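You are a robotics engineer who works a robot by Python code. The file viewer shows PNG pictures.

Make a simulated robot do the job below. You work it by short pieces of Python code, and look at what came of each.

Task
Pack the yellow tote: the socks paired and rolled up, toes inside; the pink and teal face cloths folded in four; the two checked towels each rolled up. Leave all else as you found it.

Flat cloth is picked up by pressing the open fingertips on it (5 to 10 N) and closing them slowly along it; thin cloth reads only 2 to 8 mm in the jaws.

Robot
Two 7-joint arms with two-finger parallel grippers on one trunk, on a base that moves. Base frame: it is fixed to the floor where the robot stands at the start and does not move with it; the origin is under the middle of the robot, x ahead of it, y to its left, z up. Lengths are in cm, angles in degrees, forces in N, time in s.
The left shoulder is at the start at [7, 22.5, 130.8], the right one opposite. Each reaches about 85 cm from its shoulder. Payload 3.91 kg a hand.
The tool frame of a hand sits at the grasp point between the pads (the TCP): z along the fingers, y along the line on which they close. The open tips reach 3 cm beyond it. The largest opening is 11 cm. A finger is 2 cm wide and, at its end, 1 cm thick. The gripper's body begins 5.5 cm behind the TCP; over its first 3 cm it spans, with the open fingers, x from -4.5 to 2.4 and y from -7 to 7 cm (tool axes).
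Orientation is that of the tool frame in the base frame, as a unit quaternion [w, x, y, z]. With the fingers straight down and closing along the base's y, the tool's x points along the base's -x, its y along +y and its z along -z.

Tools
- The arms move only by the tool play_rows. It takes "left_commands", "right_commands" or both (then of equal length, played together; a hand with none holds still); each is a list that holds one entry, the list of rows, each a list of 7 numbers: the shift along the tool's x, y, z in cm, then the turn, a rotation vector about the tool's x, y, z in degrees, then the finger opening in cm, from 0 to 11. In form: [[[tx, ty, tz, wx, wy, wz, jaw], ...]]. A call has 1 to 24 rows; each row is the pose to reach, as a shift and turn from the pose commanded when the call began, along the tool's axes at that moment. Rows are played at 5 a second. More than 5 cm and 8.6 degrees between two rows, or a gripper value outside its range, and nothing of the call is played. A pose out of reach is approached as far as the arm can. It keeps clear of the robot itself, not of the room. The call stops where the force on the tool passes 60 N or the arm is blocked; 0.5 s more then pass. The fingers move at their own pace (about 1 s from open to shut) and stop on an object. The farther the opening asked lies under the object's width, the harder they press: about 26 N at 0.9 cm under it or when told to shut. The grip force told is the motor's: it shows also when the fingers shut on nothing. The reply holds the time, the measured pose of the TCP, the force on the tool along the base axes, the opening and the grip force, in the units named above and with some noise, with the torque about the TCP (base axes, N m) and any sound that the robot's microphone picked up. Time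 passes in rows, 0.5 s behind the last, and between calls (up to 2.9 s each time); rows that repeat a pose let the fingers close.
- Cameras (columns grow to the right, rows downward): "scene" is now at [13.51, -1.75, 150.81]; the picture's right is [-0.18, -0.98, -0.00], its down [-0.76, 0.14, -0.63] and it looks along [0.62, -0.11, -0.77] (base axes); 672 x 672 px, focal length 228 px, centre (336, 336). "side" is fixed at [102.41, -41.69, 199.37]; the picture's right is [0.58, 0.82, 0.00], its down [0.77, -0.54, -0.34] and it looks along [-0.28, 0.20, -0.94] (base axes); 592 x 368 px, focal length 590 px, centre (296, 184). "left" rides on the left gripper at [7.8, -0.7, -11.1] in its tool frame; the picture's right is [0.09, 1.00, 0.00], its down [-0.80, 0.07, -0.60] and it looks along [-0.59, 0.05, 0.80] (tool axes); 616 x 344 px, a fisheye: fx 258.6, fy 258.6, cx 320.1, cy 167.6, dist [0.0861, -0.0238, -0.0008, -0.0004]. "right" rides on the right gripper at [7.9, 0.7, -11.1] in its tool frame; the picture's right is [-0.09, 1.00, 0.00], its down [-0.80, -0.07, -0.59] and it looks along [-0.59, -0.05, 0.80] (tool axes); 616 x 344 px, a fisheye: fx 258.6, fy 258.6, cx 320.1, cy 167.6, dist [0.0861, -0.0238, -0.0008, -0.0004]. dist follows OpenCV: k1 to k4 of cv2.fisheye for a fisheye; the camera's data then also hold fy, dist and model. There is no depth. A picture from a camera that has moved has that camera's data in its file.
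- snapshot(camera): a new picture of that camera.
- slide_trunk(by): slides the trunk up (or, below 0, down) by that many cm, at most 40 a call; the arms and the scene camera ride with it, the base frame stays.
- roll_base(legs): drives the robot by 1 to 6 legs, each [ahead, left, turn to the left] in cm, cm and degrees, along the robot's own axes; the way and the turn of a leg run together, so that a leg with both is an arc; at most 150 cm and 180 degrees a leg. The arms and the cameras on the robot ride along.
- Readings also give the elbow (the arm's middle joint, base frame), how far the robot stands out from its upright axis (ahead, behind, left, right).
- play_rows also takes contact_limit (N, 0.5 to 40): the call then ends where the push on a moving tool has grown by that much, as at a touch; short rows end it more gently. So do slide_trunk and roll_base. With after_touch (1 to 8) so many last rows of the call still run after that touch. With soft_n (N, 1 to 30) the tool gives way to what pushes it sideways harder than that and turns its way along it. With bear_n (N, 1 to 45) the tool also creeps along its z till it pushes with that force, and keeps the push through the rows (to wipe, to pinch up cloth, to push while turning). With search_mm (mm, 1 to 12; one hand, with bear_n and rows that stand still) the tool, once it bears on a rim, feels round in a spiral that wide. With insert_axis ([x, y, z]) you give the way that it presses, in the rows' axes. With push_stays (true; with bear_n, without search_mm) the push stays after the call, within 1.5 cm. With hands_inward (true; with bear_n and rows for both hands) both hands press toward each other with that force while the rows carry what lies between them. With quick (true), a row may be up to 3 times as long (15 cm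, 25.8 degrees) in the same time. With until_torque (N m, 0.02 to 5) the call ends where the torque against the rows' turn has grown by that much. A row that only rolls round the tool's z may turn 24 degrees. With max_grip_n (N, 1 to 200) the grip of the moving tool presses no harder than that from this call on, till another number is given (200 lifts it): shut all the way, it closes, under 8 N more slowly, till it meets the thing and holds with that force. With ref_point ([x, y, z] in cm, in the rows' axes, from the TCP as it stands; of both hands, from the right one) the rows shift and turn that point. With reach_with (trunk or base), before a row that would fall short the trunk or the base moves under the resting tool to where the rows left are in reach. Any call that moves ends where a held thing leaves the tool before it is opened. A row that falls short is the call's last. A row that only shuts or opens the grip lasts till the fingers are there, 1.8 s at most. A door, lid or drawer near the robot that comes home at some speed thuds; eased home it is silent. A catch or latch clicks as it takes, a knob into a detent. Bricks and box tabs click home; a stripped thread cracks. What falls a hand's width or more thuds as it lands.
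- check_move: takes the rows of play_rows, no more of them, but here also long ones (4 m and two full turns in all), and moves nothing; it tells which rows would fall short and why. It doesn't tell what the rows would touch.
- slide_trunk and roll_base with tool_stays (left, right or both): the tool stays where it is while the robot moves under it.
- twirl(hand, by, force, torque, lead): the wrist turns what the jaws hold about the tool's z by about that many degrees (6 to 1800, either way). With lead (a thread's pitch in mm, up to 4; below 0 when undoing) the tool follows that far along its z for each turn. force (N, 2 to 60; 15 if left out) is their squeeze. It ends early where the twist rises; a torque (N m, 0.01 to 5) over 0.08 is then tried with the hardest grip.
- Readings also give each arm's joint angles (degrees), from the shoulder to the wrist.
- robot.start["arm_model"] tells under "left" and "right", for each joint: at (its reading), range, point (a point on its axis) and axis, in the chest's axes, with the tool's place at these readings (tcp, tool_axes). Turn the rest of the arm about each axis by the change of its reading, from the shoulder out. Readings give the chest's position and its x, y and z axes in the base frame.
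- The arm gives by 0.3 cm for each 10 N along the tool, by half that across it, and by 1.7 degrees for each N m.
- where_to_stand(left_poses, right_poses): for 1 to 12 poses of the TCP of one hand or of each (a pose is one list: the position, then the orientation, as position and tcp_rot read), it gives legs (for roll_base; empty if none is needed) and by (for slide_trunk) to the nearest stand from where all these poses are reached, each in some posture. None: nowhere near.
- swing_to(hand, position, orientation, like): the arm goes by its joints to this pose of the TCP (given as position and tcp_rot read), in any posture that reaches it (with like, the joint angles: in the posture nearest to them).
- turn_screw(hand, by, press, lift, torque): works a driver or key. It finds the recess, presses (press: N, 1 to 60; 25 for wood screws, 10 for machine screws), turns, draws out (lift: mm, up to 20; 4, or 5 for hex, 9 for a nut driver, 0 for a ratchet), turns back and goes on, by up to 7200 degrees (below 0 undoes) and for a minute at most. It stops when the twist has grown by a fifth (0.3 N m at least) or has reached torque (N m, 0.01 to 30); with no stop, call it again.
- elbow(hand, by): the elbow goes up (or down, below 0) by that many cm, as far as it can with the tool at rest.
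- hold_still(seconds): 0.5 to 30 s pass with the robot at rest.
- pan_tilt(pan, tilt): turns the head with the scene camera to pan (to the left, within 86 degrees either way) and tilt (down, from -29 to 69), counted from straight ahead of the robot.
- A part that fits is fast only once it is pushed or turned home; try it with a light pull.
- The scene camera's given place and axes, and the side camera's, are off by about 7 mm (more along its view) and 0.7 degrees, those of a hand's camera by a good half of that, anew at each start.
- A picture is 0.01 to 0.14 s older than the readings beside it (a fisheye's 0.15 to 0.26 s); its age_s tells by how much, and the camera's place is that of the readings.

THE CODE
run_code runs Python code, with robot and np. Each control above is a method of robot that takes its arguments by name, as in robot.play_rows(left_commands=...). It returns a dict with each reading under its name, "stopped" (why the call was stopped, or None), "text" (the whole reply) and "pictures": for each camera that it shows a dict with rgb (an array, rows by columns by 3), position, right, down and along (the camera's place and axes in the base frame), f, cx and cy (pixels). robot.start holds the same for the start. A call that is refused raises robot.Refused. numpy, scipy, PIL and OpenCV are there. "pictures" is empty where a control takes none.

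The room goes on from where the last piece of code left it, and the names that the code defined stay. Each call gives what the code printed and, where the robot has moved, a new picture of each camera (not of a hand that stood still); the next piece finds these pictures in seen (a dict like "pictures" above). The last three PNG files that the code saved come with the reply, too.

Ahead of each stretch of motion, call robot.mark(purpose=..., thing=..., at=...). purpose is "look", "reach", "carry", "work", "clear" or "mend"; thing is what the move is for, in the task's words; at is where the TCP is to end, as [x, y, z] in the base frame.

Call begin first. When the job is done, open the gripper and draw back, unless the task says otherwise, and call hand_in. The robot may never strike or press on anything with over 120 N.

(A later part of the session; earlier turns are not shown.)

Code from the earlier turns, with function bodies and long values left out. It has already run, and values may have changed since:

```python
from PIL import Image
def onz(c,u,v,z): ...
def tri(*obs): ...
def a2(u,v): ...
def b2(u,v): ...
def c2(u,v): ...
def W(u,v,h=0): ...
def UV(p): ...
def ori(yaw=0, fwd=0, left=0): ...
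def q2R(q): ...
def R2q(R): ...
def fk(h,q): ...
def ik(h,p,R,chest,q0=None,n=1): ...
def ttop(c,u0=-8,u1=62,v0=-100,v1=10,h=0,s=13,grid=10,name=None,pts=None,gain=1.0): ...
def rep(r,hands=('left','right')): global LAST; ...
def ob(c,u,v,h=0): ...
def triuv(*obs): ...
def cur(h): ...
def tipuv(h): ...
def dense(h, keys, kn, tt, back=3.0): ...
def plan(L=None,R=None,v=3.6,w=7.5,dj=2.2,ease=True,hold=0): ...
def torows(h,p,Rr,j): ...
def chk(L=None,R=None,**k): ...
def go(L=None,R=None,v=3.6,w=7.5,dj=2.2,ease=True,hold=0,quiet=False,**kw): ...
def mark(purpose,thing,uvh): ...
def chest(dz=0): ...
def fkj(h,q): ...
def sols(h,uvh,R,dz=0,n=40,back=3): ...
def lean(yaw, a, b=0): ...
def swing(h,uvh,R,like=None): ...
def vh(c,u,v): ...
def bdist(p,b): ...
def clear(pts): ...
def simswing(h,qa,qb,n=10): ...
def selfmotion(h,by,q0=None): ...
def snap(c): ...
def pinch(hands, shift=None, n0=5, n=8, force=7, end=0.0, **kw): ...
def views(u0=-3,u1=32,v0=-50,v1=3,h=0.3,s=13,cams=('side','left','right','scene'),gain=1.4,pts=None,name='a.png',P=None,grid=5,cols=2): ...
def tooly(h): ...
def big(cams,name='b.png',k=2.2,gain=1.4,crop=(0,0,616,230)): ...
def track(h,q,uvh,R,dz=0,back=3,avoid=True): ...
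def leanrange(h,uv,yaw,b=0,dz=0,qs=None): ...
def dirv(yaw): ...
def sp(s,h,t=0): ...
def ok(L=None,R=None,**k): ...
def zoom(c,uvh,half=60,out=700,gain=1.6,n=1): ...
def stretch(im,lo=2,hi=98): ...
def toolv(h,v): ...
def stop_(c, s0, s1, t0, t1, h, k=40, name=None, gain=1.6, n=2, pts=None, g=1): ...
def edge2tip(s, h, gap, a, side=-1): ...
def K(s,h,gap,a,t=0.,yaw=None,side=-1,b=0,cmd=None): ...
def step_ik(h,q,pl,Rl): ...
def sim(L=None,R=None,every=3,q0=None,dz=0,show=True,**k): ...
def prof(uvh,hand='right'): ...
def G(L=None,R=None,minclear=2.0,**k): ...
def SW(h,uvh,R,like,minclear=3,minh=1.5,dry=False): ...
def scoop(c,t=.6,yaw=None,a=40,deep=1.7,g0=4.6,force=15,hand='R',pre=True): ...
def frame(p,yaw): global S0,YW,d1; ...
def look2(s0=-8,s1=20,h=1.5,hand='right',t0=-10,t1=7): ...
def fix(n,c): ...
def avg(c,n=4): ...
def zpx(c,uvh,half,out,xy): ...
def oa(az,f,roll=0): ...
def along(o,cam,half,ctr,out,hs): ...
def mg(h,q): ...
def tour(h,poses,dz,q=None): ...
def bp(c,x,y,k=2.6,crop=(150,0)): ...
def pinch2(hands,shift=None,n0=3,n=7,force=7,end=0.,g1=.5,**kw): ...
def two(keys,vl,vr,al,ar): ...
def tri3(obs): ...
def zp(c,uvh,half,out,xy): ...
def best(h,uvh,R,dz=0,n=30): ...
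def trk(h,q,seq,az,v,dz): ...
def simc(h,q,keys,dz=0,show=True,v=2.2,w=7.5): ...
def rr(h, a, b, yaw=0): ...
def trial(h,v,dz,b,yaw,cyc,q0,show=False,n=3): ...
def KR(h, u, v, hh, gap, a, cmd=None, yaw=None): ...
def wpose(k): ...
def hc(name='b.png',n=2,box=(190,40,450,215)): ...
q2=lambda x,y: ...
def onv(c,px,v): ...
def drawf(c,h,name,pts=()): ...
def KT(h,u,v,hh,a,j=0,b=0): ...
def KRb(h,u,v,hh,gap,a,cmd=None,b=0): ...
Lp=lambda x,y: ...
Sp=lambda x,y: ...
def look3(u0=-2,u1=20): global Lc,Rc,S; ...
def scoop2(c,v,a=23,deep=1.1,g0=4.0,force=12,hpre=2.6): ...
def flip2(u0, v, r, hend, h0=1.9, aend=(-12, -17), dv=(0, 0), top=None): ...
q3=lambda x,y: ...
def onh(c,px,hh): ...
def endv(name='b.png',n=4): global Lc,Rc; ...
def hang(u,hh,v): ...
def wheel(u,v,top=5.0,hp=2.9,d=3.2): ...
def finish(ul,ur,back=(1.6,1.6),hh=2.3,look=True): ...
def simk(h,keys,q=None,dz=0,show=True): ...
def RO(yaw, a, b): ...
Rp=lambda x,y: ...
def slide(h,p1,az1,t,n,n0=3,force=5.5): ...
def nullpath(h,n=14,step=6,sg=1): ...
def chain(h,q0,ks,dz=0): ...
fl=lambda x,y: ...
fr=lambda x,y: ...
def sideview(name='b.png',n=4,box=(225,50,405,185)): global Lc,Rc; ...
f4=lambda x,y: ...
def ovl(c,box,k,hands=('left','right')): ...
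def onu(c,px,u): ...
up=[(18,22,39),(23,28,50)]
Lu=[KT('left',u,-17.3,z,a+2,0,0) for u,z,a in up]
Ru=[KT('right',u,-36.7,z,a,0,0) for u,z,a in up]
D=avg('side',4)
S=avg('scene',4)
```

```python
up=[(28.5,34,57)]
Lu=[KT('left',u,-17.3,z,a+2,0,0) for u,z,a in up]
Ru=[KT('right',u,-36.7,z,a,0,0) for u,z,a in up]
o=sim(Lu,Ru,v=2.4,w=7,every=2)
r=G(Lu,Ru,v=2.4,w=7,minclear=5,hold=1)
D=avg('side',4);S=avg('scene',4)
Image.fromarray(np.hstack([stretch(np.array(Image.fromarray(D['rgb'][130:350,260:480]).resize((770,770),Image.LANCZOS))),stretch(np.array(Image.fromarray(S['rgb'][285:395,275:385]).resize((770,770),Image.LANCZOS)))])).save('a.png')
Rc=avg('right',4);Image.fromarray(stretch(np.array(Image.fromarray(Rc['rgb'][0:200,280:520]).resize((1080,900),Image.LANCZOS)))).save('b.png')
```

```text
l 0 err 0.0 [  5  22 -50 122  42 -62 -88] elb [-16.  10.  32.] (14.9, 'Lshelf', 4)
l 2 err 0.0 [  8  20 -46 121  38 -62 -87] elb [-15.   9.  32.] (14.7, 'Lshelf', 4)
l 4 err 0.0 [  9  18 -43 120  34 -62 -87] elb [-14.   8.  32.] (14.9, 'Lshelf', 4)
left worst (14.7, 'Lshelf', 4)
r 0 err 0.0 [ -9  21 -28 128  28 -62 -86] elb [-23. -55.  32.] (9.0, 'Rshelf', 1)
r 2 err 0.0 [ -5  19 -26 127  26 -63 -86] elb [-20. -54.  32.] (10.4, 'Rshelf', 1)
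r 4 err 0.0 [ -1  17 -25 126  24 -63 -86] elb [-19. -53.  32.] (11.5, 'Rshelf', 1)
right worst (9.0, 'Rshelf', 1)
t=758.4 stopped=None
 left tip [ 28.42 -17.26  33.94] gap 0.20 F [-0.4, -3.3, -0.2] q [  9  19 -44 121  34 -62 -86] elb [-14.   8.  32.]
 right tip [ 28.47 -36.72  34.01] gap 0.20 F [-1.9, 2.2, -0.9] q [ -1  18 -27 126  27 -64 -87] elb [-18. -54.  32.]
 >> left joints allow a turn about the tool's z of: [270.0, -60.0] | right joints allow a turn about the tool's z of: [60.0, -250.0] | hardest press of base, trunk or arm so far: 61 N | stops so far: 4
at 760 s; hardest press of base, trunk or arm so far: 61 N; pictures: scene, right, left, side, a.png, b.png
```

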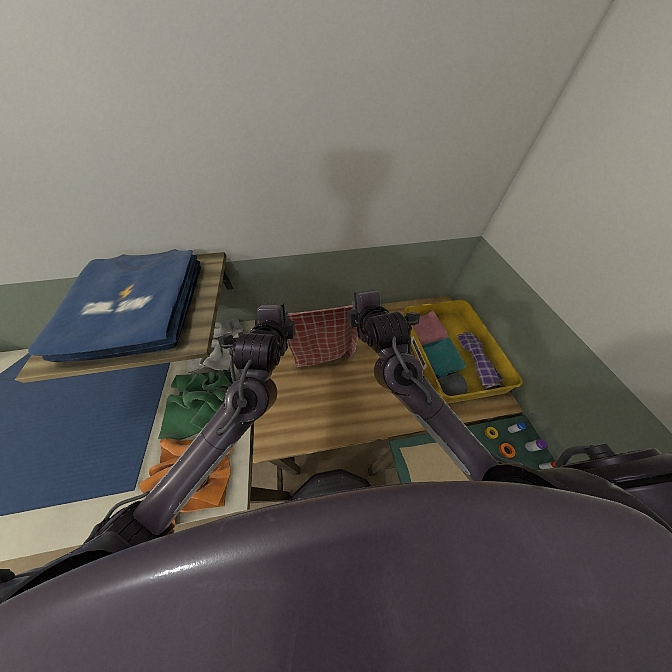

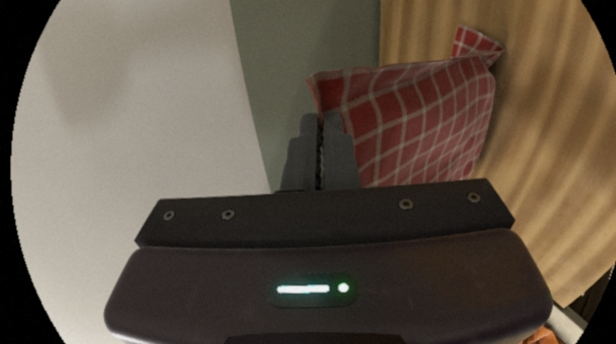

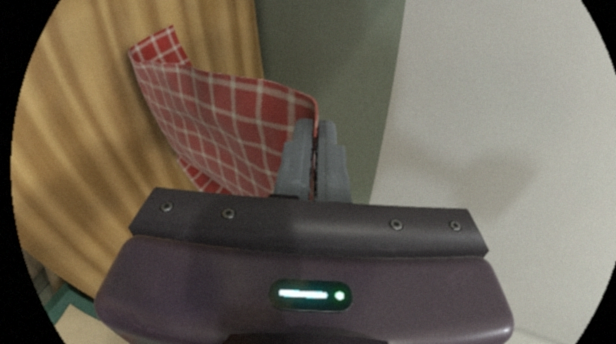

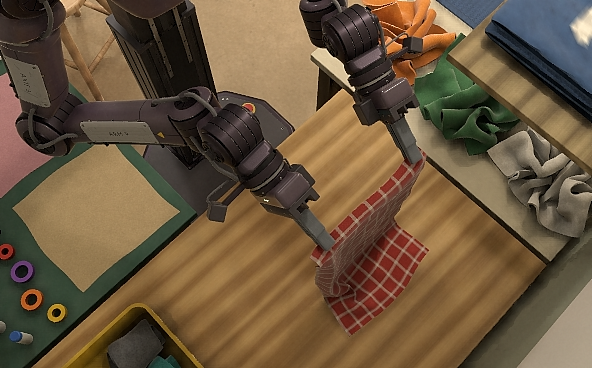

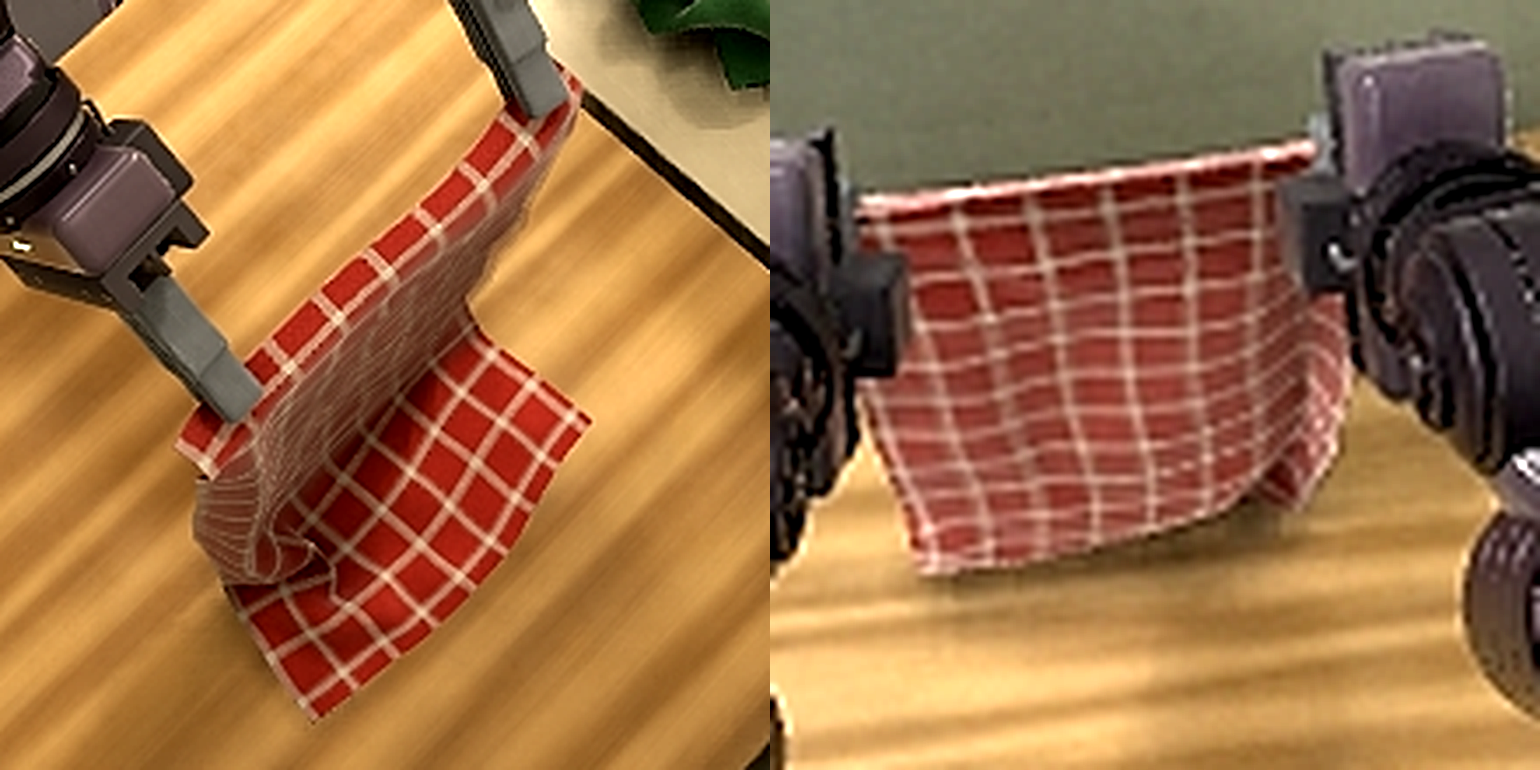

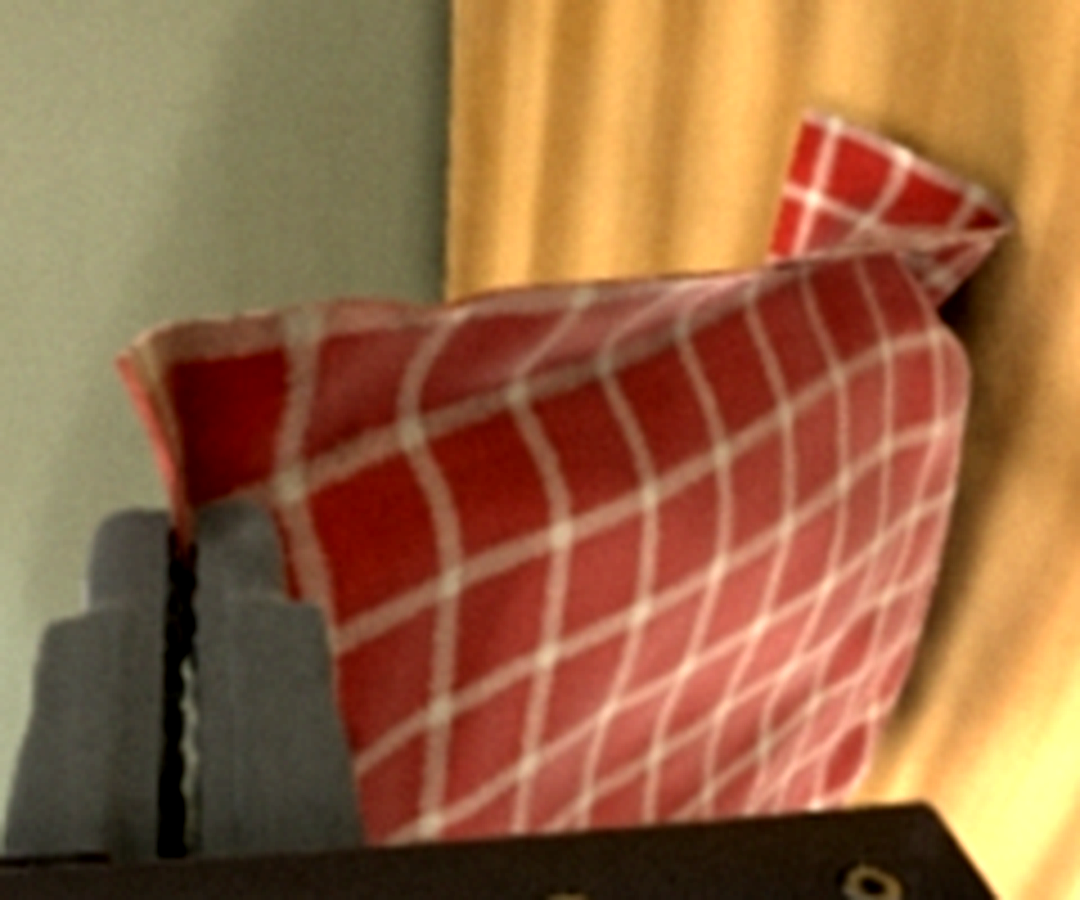

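```python
up=[(35,40.5,63),(40.5,45.5,68),(47.5,45,72)]
Lu=[KT('left',u,-17.5,z,a+1,0,0) for u,z,a in up]
Ru=[KT('right',u,-36.7,z,a,0,0) for u,z,a in up]
dn=[(47,42,70),(40,38,64),(30,32,56),(19,24,42),(10,16,30),(3.8,9.8,24),(-.7,4.6,24)]
Ld=[KT('left',u,-17.3,z,a+1,0,0) for u,z,a in dn]
Rd=[KT('right',u,-36.5,z,a,0,0) for u,z,a in dn]
print(ok(Lu,Ru,v=2.6));print(ok(Lu+Ld,Ru+Rd,v=2.6));o=sim(Lu+Ld,Ru+Rd,v=2.6,every=3)
```

```text
11 rows: every row is in reach
34 rows: every row is in reach
l 0 err 0.0 [ 11  17 -42 119  32 -63 -86] elb [-13.   8.  32.] (15.2, 'Lshelf', 4)
l 3 err 0.0 [ 18  10 -35 113  23 -63 -85] elb [-9.  4. 33.] (15.5, 'Lstack', 3)
l 6 err 0.0 [ 25   3 -28 105  16 -59 -85] elb [-6.  1. 34.] (13.4, 'Lstack', 2)
l 9 err 0.0 [ 30   0 -23  90   9 -47 -83] elb [-3. -1. 35.] (11.3, 'Lstack', 2)
l 12 err 0.0 [ 21   3 -27  99  13 -53 -84] elb [-7.  1. 33.] (12.2, 'Lshelf', 2)
l 15 err 0.0 [ 12   8 -33 110  21 -58 -86] elb [-12.   3.  32.] (13.8, 'Lshelf', 3)
l 18 err 0.0 [  6  15 -41 117  32 -62 -88] elb [-15.   7.  31.] (13.9, 'Lshelf', 4)
l 21 err 0.0 [  3  21 -50 121  44 -67 -91] elb [-17.   9.  32.] (15.1, 'Lshelf', 4)
l 24 err 0.0 [  0  25 -58 122  52 -70 -91] elb [-19.  11.  32.] (17.5, 'Lshelf', 4)
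l 27 err 0.0 [ -6  26 -61 120  53 -69 -89] elb [-22.  12.  33.] (20.6, 'Lshelf', 4)
l 30 err 0.0 [-14  26 -60 116  49 -63 -85] elb [-26.  12.  33.] (19.4, 'table', 4)
l 33 err 0.0 [-19  26 -61 110  45 -53 -79] elb [-28.  12.  34.] (14.6, 'table', 4)
left worst (11.0, 'Lshelf', 2)
r 0 err 0.0 [  0  16 -24 125  24 -64 -87] elb [-18. -52.  31.] (12.4, 'Rshelf', 1)
r 3 err 0.0 [ 10  10 -20 119  18 -64 -87] elb [-13. -49.  32.] (17.2, 'Rshelf', 1)
r 6 err 0.0 [ 21   5 -16 110  12 -61 -87] elb [ -7. -47.  33.] (21.2, 'Rshelf', 0)
r 9 err 0.0 [ 27   2 -14  95   9 -50 -86] elb [ -5. -45.  35.] (22.7, 'Fwall', 4)
r 12 err 0.0 [ 17   5 -16 104  12 -55 -86] elb [ -9. -47.  32.] (20.8, 'Rshelf', 0)
r 15 err 0.0 [  6   9 -20 115  17 -59 -88] elb [-15. -49.  31.] (16.9, 'Rshelf', 1)
r 18 err 0.0 [ -4  14 -24 123  24 -62 -89] elb [-20. -51.  31.] (12.8, 'Rshelf', 1)
r 21 err 0.0 [-12  19 -29 128  31 -65 -89] elb [-24. -54.  32.] (9.8, 'Rshelf', 1)
r 24 err 0.0 [-19  23 -32 129  35 -66 -89] elb [-27. -56.  33.] (8.0, 'Rshelf', 1)
r 27 err 0.0 [-28  23 -32 128  34 -64 -88] elb [-31. -56.  35.] (7.8, 'Rshelf', 1)
r 30 err 0.0 [-36  22 -31 123  30 -58 -84] elb [-35. -55.  37.] (8.2, 'Rshelf', 1)
r 33 err 0.0 [-41  23 -32 117  28 -47 -81] elb [-37. -55.  38.] (8.2, 'Rshelf', 1)
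right worst (7.8, 'Rshelf', 1)
at 760 s; hardest press of base, trunk or arm so far: 61 N; pictures: scene, side
```

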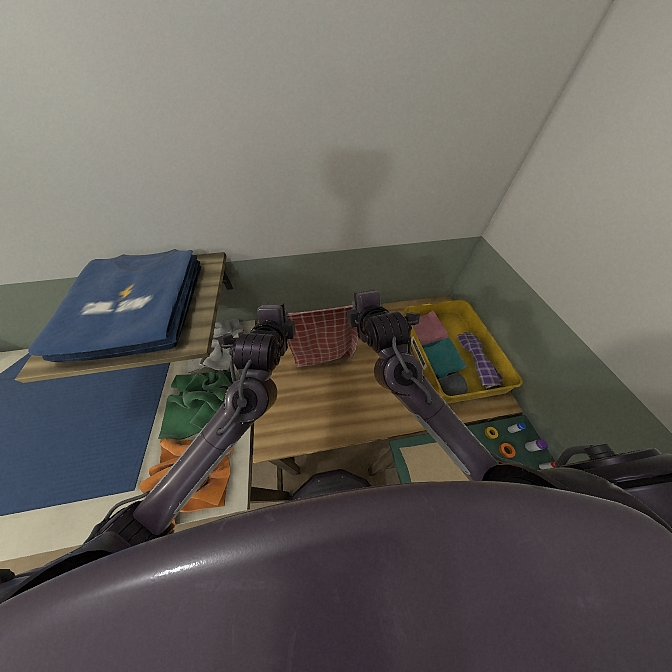

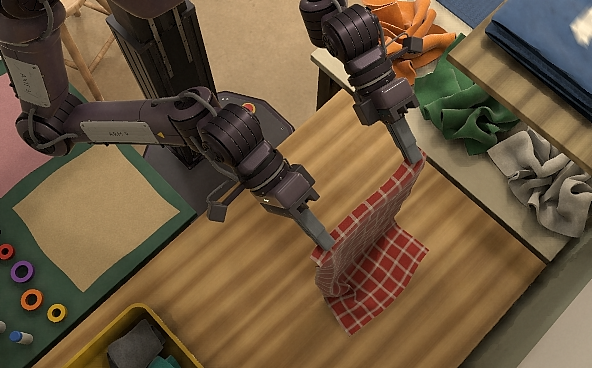

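```python
mark('mend','red checked towel: lay it again without the turned-under edge',(47.5,-27,45))
r=G(Lu,Ru,v=2.6,minclear=5,hold=2)
D=avg('side',2);S=avg('scene',2)
Image.fromarray(np.hstack([stretch(np.array(Image.fromarray(D['rgb'][148:368,330:550]).resize((770,770),Image.LANCZOS))),stretch(np.array(Image.fromarray(S['rgb'][225:355,255:385]).resize((770,770),Image.LANCZOS)))])).save('a.png')
```

```text
t=763.5 stopped=None
 left tip [ 47.49 -17.38  45.11] gap 0.20 F [1.4, -3.7, 0.4] q [ 30   0 -23  92   9 -48 -83] elb [-3. -1. 35.]
 right tip [ 47.44 -36.84  45.01] gap 0.20 F [-1.4, 2.2, -1.5] q [ 27   3 -15  97  10 -51 -86] elb [ -4. -46.  35.]
 >> left joints allow a turn about the tool's z of: [240.0, -20.0] | right joints allow a turn about the tool's z of: [30.0, -230.0] | hardest press of base, trunk or arm so far: 61 N | stops so far: 4
at 765 s; hardest press of base, trunk or arm so far: 61 N; pictures: scene, right, left, side, a.png
```

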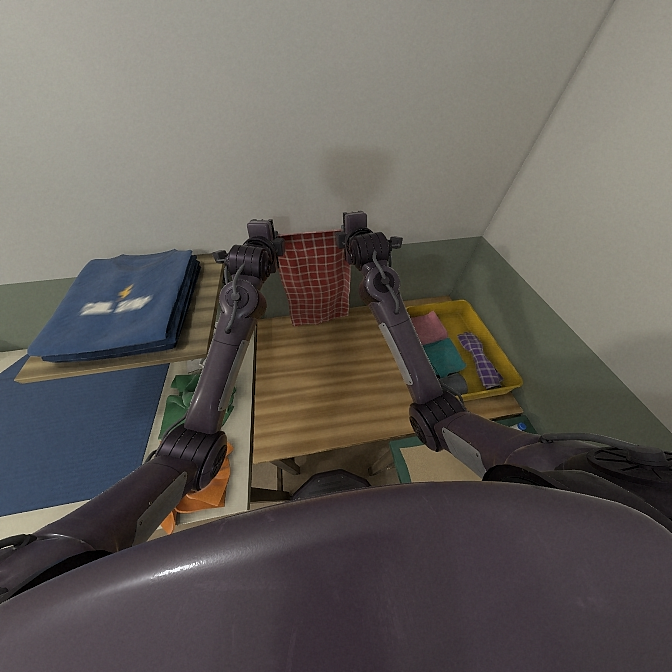

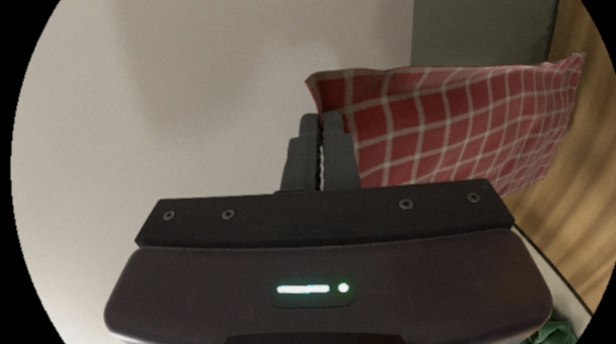

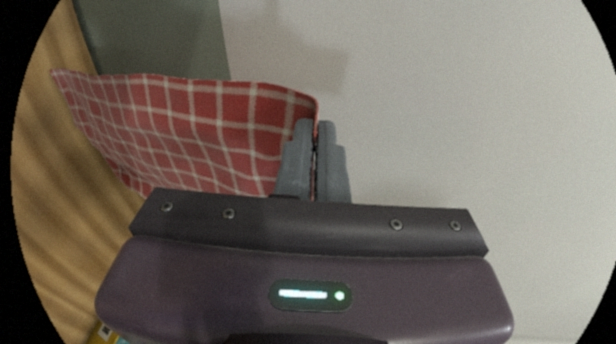

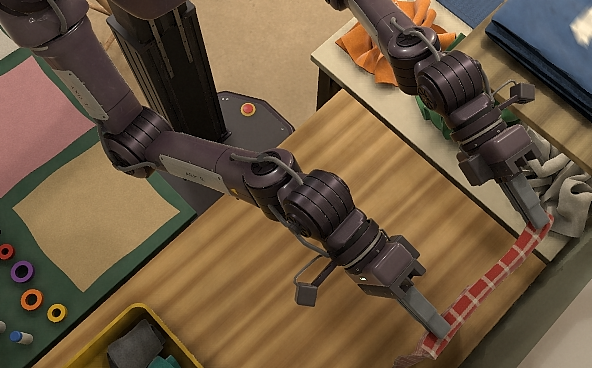

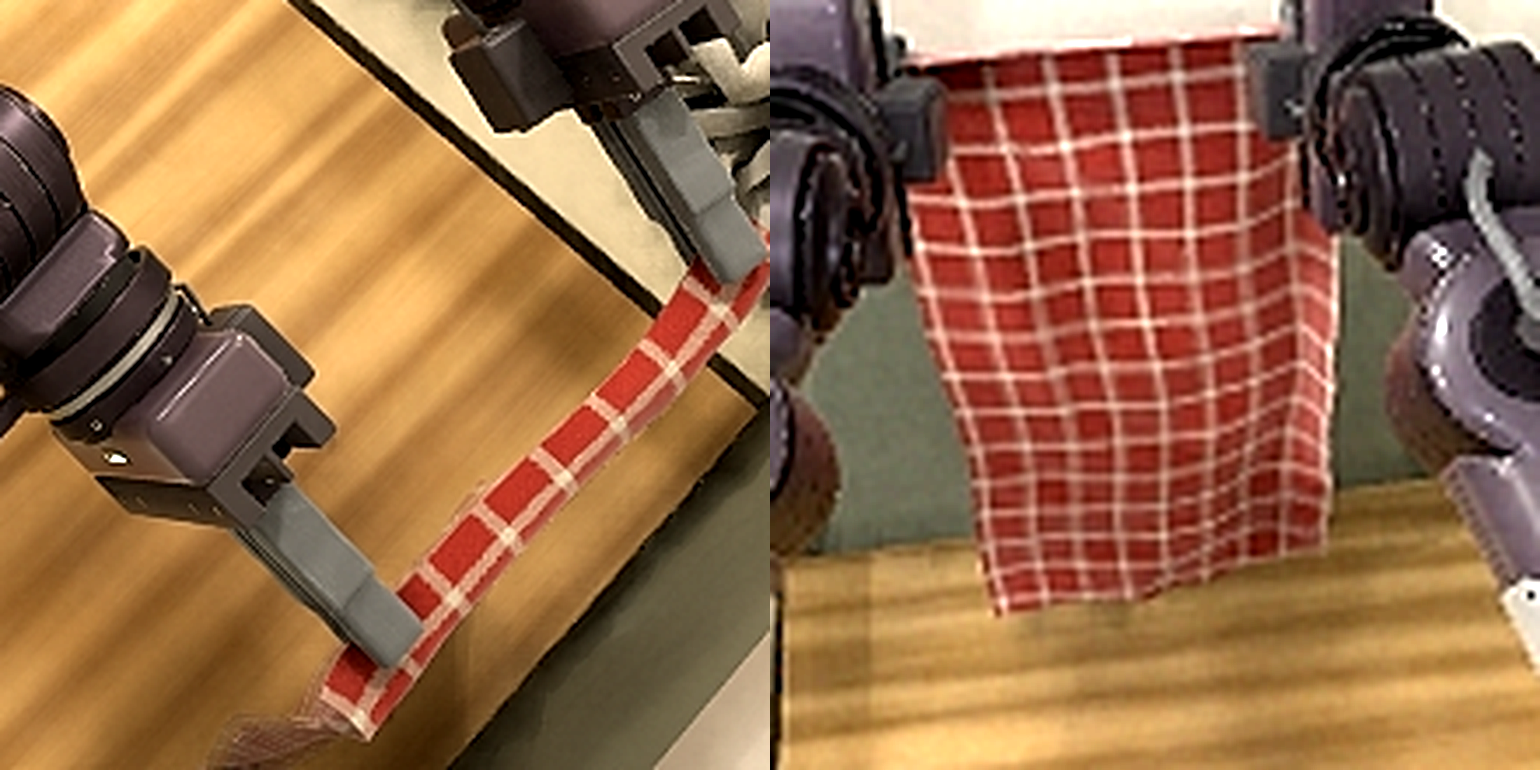

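```python
mark('work','red checked towel: lay it out flat',(-0.7,-27,4.6))
r=G(Ld[:4],Rd[:4],v=2.6,minclear=5)
views(14,54,-44,-10,0.2,20,cams=('side','scene'),gain=1.3)
```

```text
t=768.8 stopped=None
 left tip [ 18.97 -17.37  23.95] gap 0.20 F [0.7, -1.5, 1.0] q [  2  23 -54 122  49 -68 -91] elb [-18.  10.  32.]
 right tip [ 19.   -36.48  23.99] gap 0.20 F [-0.4, 1.1, -1.0] q [-15  22 -31 129  33 -66 -88] elb [-25. -55.  33.]
 >> left joints allow a turn about the tool's z of: [280.0, -80.0] | right joints allow a turn about the tool's z of: [70.0, -260.0] | hardest press of base, trunk or arm so far: 61 N | stops so far: 4
at 769 s; hardest press of base, trunk or arm so far: 61 N; pictures: scene, right, left, side, a.png
```

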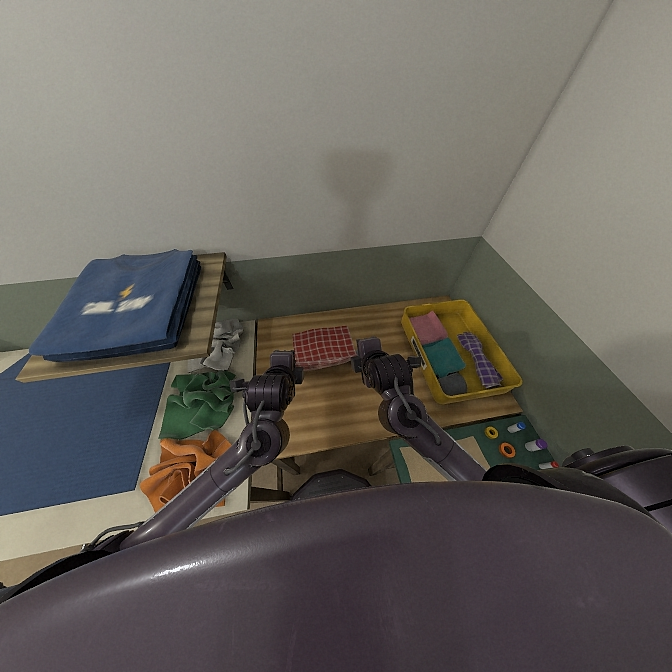

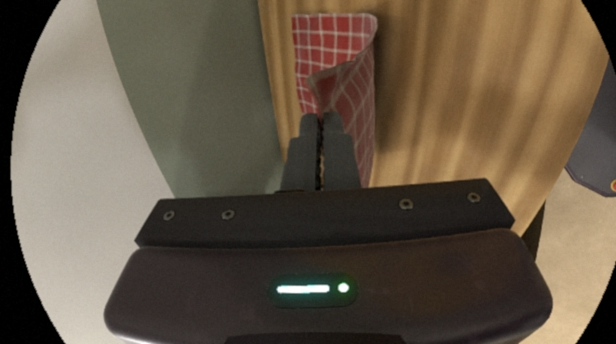

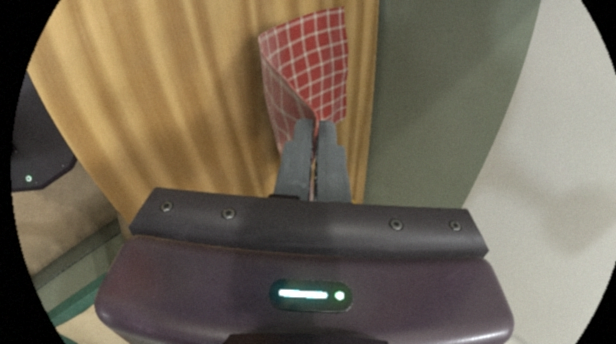

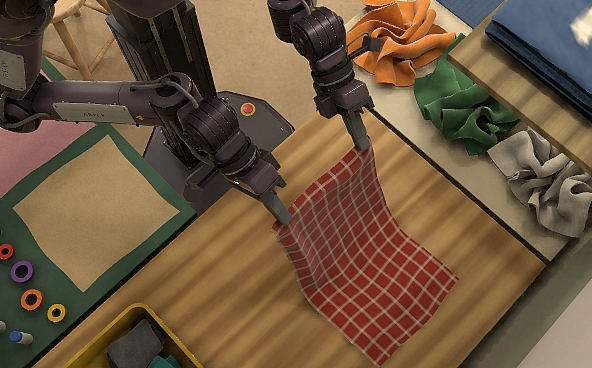

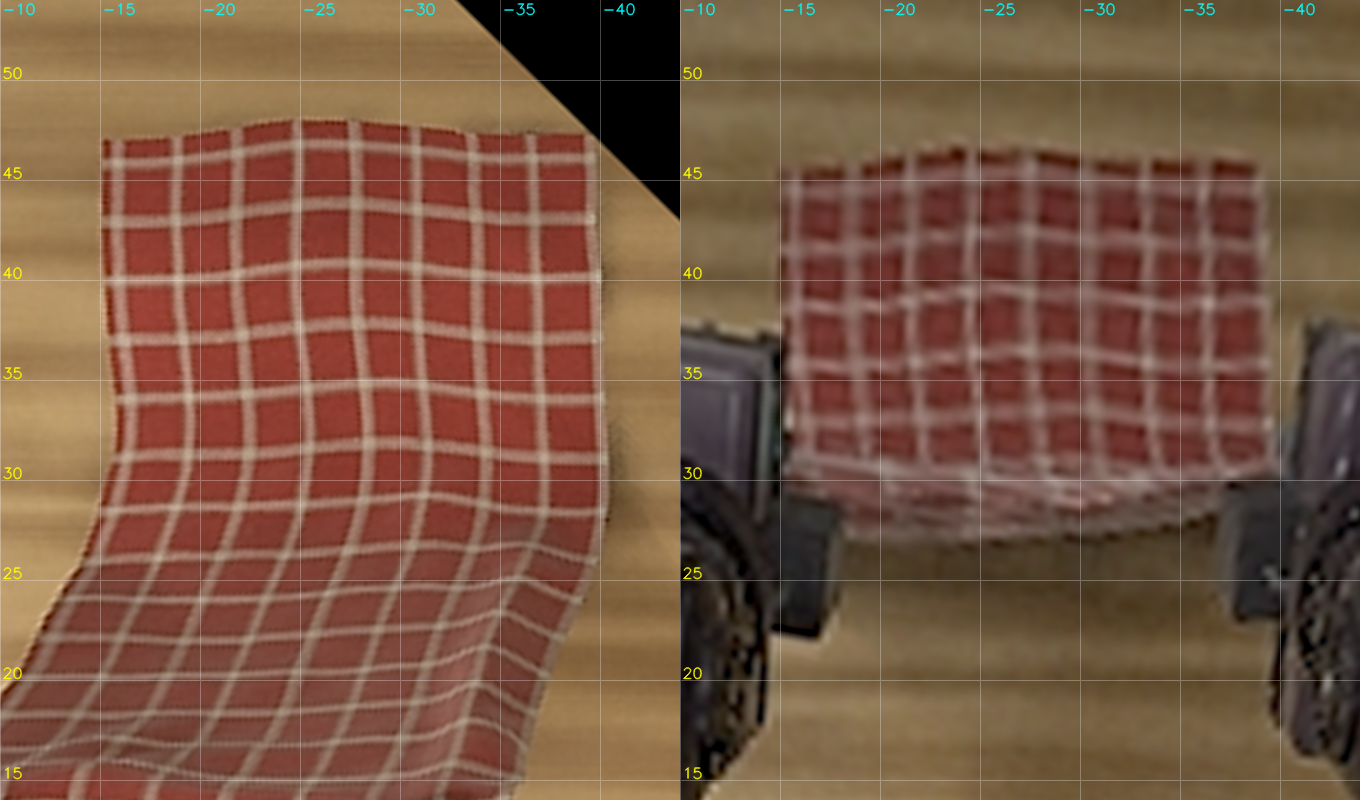

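```python
dn=[(9.5,16,29),(3.4,9.6,22),(-.9,3.8,22)]
Ld=[KT('left',u-.2,-17.3,z,a+1,0,0) for u,z,a in dn]
Rd=[KT('right',u,-36.5,z,a,0,0) for u,z,a in dn]
r=G(Ld,Rd,v=2.6,minclear=5)
views(-4,46,-44,-10,0.2,19,cams=('side','scene'),gain=1.3)
sideview(box=(235,20,415,185))
```

```text
t=772.9 stopped=None
 left tip [ -0.94 -17.41   3.83] gap 0.20 F [0.3, -0.9, 1.7] q [-20  25 -59 109  42 -54 -79] elb [-29.  11.  34.]
 right tip [ -0.8  -36.41   3.74] gap 0.20 F [-1.0, 0.0, 0.5] q [-39  23 -33 115  28 -49 -79] elb [-36. -56.  37.]
 >> left joints allow a turn about the tool's z of: [270.0, -110.0] | right joints allow a turn about the tool's z of: [80.0, -240.0] | hardest press of base, trunk or arm so far: 61 N | stops so far: 4
at 773 s; hardest press of base, trunk or arm so far: 61 N; pictures: scene, right, left, side, a.png, b.png
```

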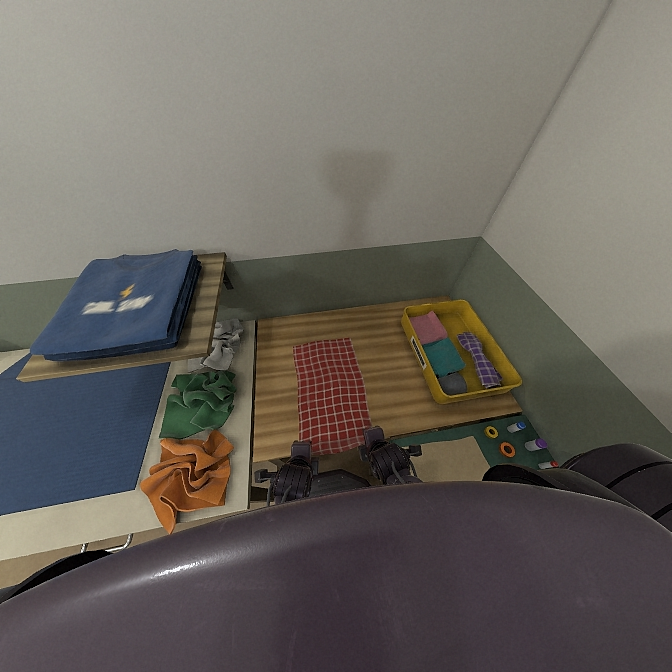

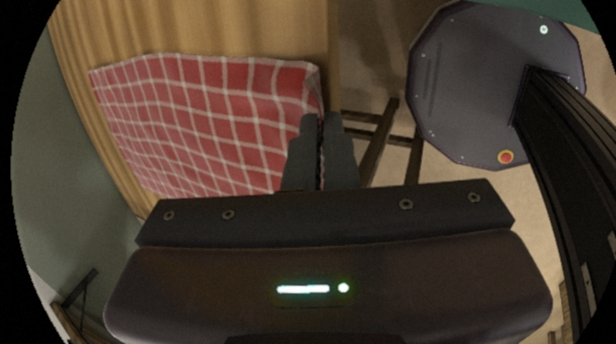

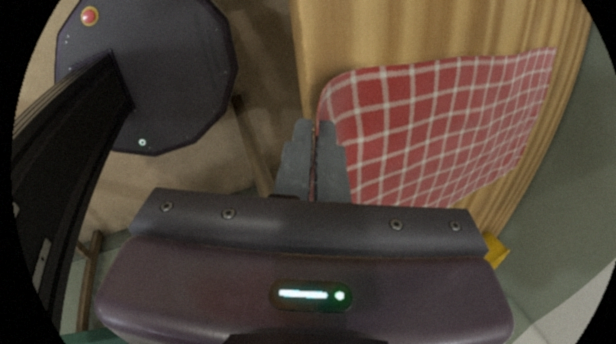

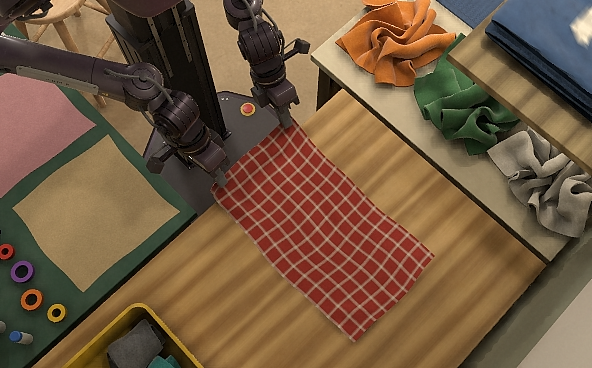

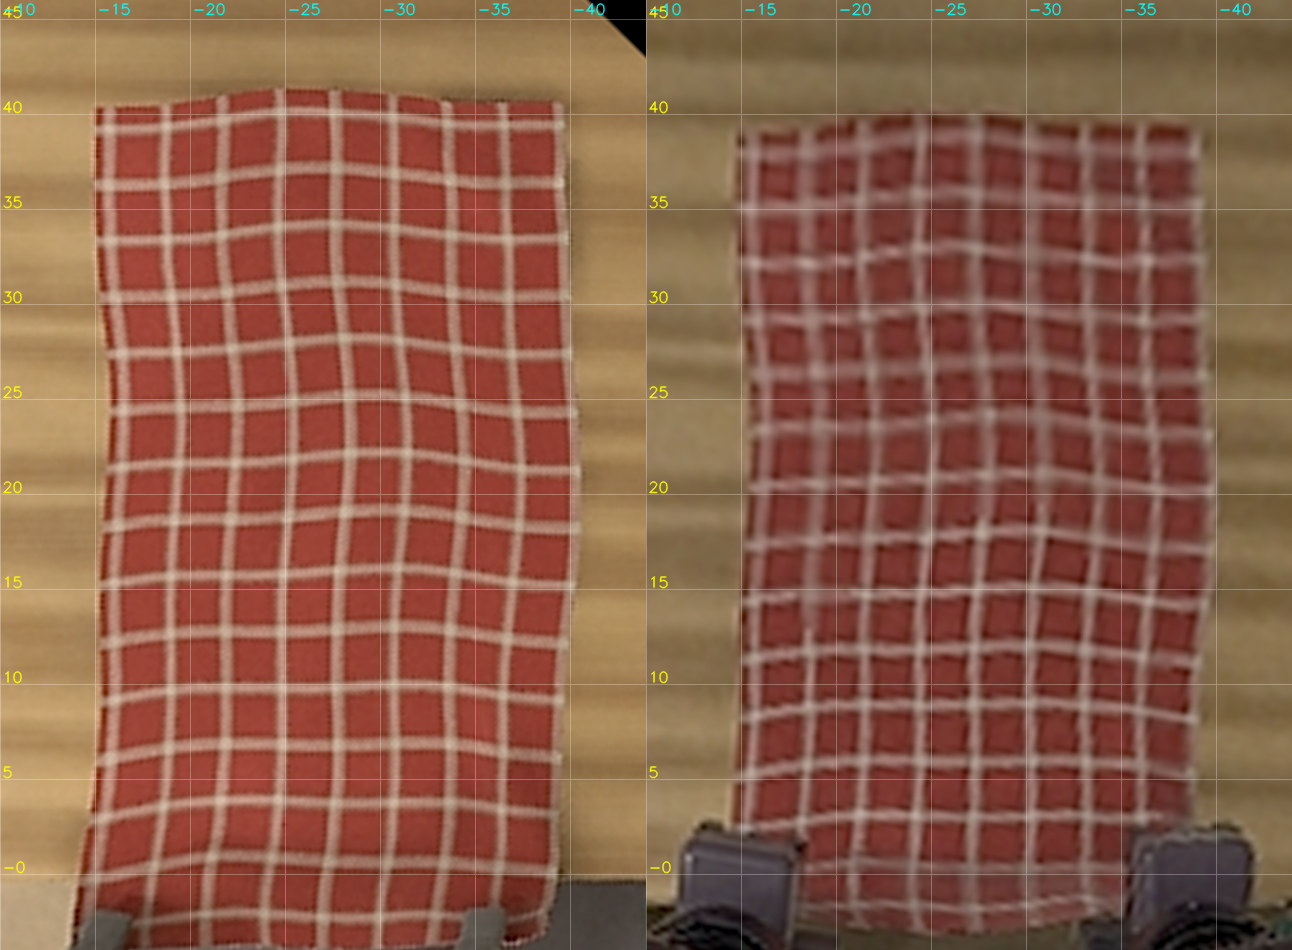

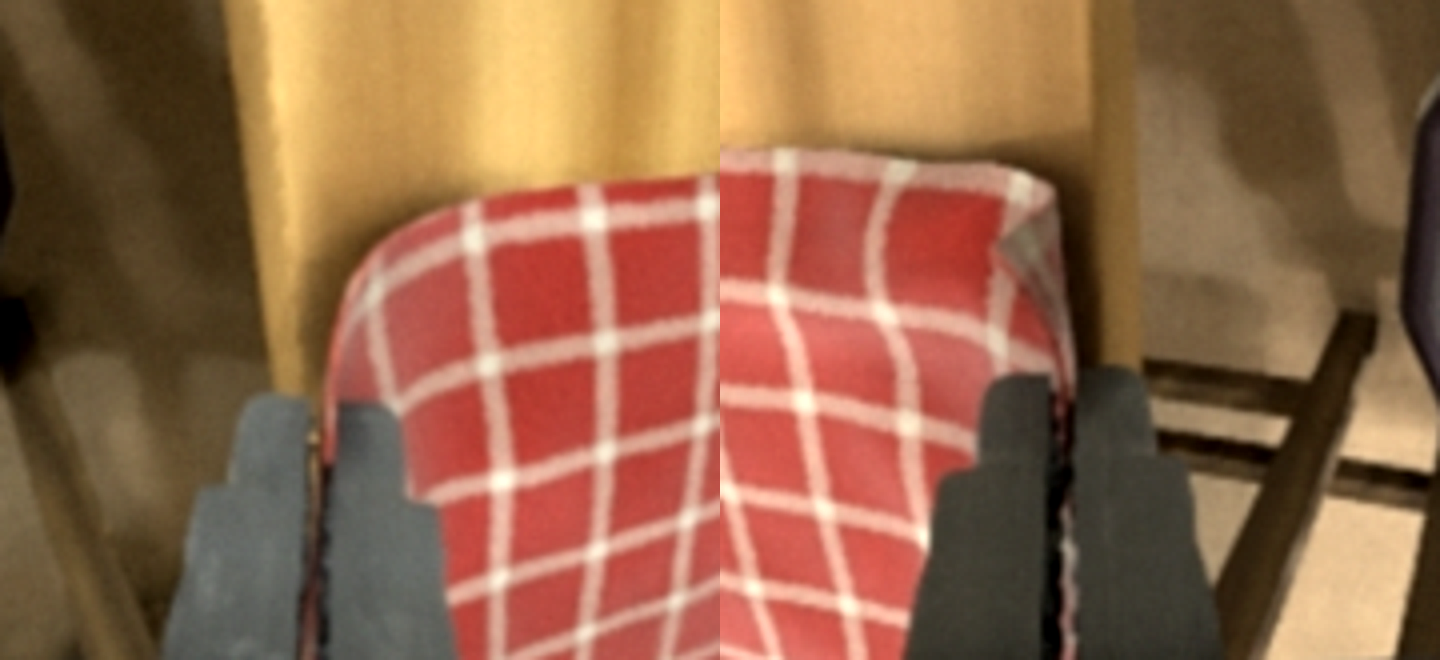

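```python
Lf=[KT('left',u,v,z,a,0,b) for u,v,z,a,b in ((0.6,-17.3,3.9,11,-.5),(3.2,-17.3,4.2,-5,-2),(6.2,-17.3,3.6,-16,-3.5),(8.7,-17.3,2.2,-18,-4))]
Rf=[KT('right',u,v,z,a,0,0) for u,v,z,a in ((.5,-36.5,4.0,9),(3.0,-36.5,4.4,-8),(5.9,-36.5,3.7,-20),(8.3,-36.5,2.2,-22))]
mark('work','red checked towel: first half turn of the roll',(8.5,-27,2.2))
r=G(Lf,Rf,v=1.3,w=7)
sideview(box=(235,20,415,185))
views(-4,24,-42,-10,0.8,20,cams=('left','right','side','scene'),gain=1.3)
```

```text
t=775.7 stopped=None
 left tip [  8.68 -17.34   2.16] gap 0.20 F [1.1, -0.1, 1.1] q [  5  -4 -34  75  20 -99 -87] elb [-16.  -3.  31.]
 right tip [  8.36 -36.54   2.17] gap 0.20 F [-0.4, 0.5, -0.7] q [   0   -2  -13   80    7 -103  -87] elb [-18. -43.  30.]
 >> left joints allow a turn about the tool's z of: [140.0, -70.0] | right joints allow a turn about the tool's z of: [60.0, -130.0] | hardest press of base, trunk or arm so far: 61 N | stops so far: 4
at 776 s; hardest press of base, trunk or arm so far: 61 N; pictures: scene, right, left, side, b.png, a.png
```

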